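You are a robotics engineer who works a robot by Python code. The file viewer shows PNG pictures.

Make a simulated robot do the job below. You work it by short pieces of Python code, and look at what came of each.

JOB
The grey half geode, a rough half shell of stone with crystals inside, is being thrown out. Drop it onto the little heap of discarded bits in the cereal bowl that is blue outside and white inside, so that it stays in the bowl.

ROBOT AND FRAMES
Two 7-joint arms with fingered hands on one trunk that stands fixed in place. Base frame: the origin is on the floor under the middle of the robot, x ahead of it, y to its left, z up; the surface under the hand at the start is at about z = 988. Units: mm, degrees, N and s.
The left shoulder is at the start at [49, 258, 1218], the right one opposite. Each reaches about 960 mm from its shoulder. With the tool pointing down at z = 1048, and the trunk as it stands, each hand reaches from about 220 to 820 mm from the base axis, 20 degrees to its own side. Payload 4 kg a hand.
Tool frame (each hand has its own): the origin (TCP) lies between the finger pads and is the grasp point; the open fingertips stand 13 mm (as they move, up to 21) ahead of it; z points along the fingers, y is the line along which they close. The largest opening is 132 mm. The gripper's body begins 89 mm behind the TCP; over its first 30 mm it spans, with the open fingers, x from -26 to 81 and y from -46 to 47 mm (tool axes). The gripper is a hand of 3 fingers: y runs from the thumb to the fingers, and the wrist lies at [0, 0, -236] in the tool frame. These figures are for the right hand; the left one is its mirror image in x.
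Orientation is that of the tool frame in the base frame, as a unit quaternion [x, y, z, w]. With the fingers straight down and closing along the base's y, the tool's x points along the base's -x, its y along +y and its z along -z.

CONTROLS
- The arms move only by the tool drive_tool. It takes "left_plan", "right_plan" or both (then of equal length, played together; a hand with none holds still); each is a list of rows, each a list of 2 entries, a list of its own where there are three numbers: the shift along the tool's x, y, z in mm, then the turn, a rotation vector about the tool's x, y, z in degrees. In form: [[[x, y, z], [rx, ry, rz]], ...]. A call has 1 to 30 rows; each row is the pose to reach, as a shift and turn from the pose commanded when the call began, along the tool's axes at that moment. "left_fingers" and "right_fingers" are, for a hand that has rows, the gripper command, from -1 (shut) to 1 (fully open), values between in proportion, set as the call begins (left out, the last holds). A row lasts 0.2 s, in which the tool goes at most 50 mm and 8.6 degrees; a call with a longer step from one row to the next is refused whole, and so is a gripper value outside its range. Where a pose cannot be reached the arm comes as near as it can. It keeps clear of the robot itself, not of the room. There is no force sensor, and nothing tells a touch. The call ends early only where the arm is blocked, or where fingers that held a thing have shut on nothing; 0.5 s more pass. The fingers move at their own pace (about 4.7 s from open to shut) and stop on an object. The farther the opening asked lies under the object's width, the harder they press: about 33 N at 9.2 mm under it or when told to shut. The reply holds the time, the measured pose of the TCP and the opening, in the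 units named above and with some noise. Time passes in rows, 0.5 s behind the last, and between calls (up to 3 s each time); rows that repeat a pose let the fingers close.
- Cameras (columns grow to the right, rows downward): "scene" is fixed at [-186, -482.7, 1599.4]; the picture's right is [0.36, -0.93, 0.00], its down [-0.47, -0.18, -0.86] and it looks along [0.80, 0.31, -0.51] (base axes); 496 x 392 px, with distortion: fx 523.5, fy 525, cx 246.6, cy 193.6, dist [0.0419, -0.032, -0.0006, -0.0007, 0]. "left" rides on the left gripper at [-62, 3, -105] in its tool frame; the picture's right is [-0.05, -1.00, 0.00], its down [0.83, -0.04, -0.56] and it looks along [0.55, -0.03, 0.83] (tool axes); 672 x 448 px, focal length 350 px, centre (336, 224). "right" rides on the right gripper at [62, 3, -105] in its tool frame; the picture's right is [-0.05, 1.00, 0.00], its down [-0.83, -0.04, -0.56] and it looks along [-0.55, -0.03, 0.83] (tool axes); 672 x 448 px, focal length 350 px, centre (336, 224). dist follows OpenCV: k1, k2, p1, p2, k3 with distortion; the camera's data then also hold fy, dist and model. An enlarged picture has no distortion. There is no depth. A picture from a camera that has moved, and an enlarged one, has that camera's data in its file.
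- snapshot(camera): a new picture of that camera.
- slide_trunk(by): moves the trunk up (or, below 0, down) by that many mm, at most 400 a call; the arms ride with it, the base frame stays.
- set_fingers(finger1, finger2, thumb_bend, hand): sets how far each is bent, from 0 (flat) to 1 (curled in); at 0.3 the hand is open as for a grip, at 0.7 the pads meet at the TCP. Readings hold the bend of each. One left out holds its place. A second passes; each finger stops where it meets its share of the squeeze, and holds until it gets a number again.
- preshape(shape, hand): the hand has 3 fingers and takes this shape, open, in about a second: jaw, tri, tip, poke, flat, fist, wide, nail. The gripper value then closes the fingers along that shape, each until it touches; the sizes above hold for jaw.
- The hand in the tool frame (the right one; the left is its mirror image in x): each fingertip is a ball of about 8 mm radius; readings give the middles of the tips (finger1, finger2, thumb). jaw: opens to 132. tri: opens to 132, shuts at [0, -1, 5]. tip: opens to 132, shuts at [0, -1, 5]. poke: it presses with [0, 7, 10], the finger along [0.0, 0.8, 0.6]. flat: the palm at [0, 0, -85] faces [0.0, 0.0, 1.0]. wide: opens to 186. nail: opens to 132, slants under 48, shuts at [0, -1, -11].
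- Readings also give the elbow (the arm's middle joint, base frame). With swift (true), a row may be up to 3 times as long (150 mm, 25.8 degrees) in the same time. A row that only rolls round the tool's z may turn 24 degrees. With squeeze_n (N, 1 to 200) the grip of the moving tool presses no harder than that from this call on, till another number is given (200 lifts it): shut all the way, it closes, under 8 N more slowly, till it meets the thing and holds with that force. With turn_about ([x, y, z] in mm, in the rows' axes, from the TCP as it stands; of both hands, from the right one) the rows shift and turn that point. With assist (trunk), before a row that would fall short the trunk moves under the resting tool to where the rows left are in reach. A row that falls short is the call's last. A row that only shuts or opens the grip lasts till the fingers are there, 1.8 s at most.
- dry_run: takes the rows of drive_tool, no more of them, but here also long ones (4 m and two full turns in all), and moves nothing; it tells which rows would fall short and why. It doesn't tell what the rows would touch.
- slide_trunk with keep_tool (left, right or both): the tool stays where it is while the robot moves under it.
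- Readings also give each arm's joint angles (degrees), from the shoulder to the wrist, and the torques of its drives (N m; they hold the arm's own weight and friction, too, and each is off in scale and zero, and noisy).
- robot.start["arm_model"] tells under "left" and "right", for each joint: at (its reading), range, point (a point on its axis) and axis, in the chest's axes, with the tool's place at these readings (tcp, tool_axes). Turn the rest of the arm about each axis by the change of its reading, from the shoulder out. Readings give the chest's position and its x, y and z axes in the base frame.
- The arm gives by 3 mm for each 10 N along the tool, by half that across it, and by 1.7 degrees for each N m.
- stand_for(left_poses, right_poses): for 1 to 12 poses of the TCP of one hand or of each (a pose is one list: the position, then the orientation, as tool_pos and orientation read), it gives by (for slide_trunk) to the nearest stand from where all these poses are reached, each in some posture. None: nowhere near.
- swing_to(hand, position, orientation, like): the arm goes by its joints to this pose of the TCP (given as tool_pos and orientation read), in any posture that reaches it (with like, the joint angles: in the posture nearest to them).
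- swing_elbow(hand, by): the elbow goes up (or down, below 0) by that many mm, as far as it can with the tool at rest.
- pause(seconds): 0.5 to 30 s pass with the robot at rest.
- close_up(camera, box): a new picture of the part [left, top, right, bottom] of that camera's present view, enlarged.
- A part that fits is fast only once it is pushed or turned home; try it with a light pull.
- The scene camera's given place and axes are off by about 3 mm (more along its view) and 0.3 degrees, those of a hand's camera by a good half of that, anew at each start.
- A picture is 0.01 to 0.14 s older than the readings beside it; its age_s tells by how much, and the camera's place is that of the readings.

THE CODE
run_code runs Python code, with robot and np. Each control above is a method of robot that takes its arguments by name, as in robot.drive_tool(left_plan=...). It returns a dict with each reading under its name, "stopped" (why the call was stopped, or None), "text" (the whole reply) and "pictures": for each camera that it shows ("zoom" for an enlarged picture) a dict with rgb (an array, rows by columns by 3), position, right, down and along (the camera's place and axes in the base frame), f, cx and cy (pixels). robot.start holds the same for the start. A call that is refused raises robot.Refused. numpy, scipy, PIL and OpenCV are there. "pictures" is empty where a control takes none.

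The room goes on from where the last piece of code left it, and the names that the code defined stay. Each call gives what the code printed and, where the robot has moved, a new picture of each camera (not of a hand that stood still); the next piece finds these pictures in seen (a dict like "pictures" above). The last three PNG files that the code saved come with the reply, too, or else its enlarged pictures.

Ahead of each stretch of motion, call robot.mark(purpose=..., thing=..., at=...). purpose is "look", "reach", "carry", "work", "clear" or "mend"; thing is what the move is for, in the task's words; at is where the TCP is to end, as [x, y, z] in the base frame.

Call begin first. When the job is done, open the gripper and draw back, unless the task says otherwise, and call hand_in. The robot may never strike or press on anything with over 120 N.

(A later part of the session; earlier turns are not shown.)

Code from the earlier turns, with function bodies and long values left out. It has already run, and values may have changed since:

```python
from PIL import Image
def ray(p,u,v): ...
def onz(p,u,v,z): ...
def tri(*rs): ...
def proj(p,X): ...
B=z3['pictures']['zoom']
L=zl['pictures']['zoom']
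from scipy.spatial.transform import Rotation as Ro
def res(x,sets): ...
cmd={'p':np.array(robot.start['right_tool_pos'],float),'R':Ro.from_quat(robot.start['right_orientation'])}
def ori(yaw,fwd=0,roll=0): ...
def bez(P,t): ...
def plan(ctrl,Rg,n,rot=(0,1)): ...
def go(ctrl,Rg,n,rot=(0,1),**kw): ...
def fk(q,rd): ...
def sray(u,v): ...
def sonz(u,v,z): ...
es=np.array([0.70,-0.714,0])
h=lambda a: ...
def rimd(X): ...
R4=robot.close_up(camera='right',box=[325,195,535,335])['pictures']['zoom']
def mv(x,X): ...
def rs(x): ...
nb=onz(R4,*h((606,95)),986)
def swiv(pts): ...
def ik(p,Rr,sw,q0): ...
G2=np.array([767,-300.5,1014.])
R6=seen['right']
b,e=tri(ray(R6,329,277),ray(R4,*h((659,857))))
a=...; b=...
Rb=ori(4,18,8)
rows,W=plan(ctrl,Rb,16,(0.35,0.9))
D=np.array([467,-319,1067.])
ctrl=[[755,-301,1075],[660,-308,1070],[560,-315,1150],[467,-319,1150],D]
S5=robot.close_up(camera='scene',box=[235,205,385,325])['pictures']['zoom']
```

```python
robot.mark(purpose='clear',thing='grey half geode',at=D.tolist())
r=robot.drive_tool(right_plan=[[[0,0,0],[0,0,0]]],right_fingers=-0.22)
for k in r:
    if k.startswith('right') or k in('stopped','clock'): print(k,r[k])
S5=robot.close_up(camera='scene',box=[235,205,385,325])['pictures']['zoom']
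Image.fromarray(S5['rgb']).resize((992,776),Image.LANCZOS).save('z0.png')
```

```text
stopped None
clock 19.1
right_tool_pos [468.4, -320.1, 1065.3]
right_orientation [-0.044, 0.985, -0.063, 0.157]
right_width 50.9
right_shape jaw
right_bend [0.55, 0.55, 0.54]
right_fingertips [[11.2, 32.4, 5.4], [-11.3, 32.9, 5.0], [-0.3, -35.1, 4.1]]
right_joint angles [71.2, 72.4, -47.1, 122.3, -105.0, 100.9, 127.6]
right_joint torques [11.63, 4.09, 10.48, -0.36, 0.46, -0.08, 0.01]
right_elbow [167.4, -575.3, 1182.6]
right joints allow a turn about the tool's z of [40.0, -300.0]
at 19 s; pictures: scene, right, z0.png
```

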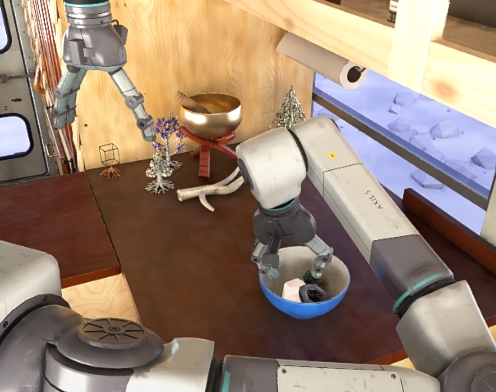

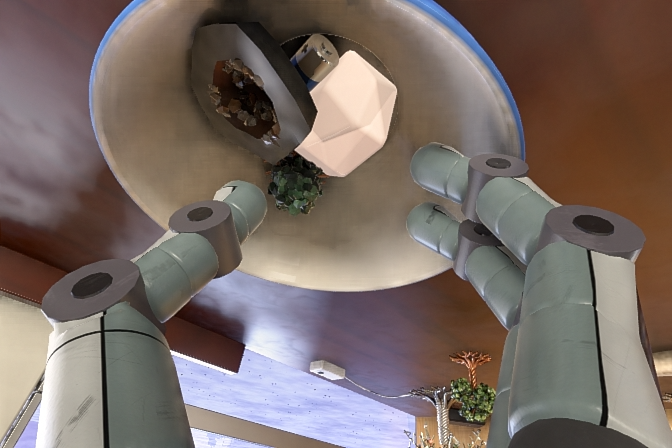

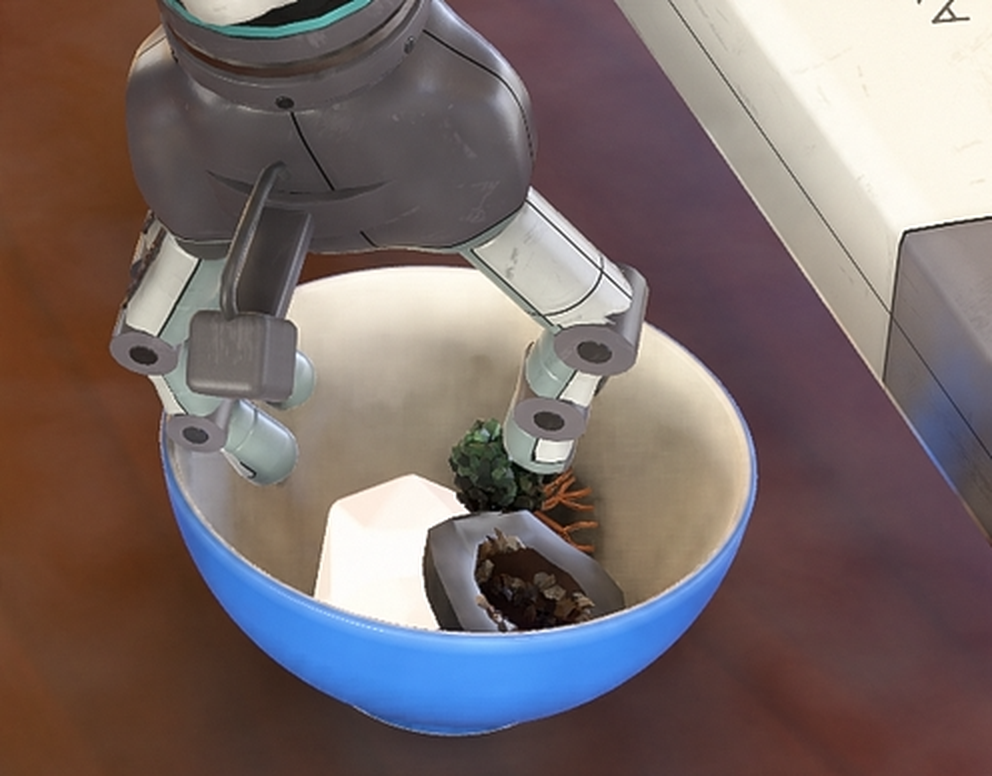

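```python
offs=[(-1,-3,20),(-7,-4,52),(-18,-2,86),(-31,1,114),(-40,3,130)]
rows=[[cmd['R'].inv().apply(o).tolist(),[0,0,0]] for o in offs]
t=robot.dry_run(right_plan=rows)['text']; print(t)
if 'every row is in reach' in t:
    robot.mark(purpose='clear',thing='grey half geode',at=(D+offs[-1]).tolist())
    r=robot.drive_tool(right_plan=rows,right_fingers=1)
    for k in r:
        if k.startswith('right') or k in('stopped','clock'): print(k,r[k])
S5=robot.close_up(camera='scene',box=[235,205,385,325])['pictures']['zoom']
Image.fromarray(S5['rgb']).resize((992,776),Image.LANCZOS).save('z0.png')
```

```text
every row is in reach
right fingertips at the last pose, as now bent (base frame): [[415.0, -285.0, 1184.0], [438.0, -283.0, 1191.0], [431.0, -351.0, 1198.0]]
stopped None
clock 20.6
right_tool_pos [426.2, -315.9, 1197.1]
right_orientation [-0.044, 0.985, -0.063, 0.157]
right_width 131.7
right_shape jaw
right_bend [0.3, 0.3, 0.28]
right_fingertips [[12.0, 74.7, 6.0], [-12.3, 73.9, 4.7], [0.3, -76.7, 4.7]]
right_joint angles [96.4, 70.5, -52.7, 119.3, -90.7, 114.5, 129.5]
right_joint torques [10.57, 0.3, 9.28, -2.42, 0.46, 0.02, 0.07]
right_elbow [184.7, -566.7, 1235.3]
right joints allow a turn about the tool's z of [40.0, -300.0]
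at 21 s; pictures: scene, right, z0.png
```

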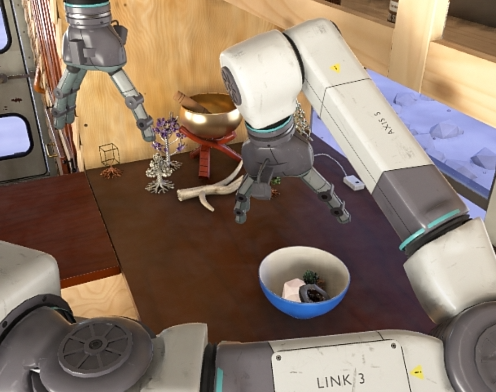

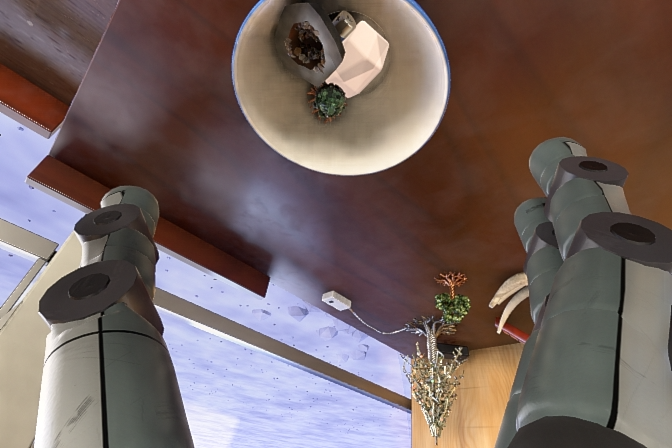

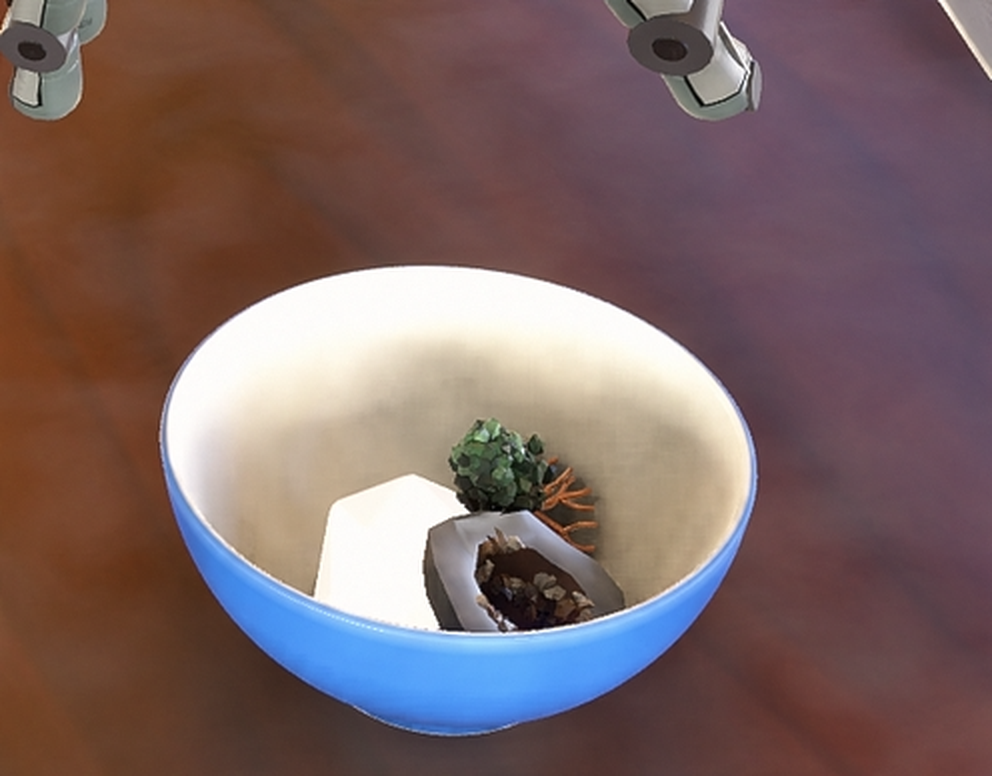

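Request:
hand_in()

```text
Handed in.
```

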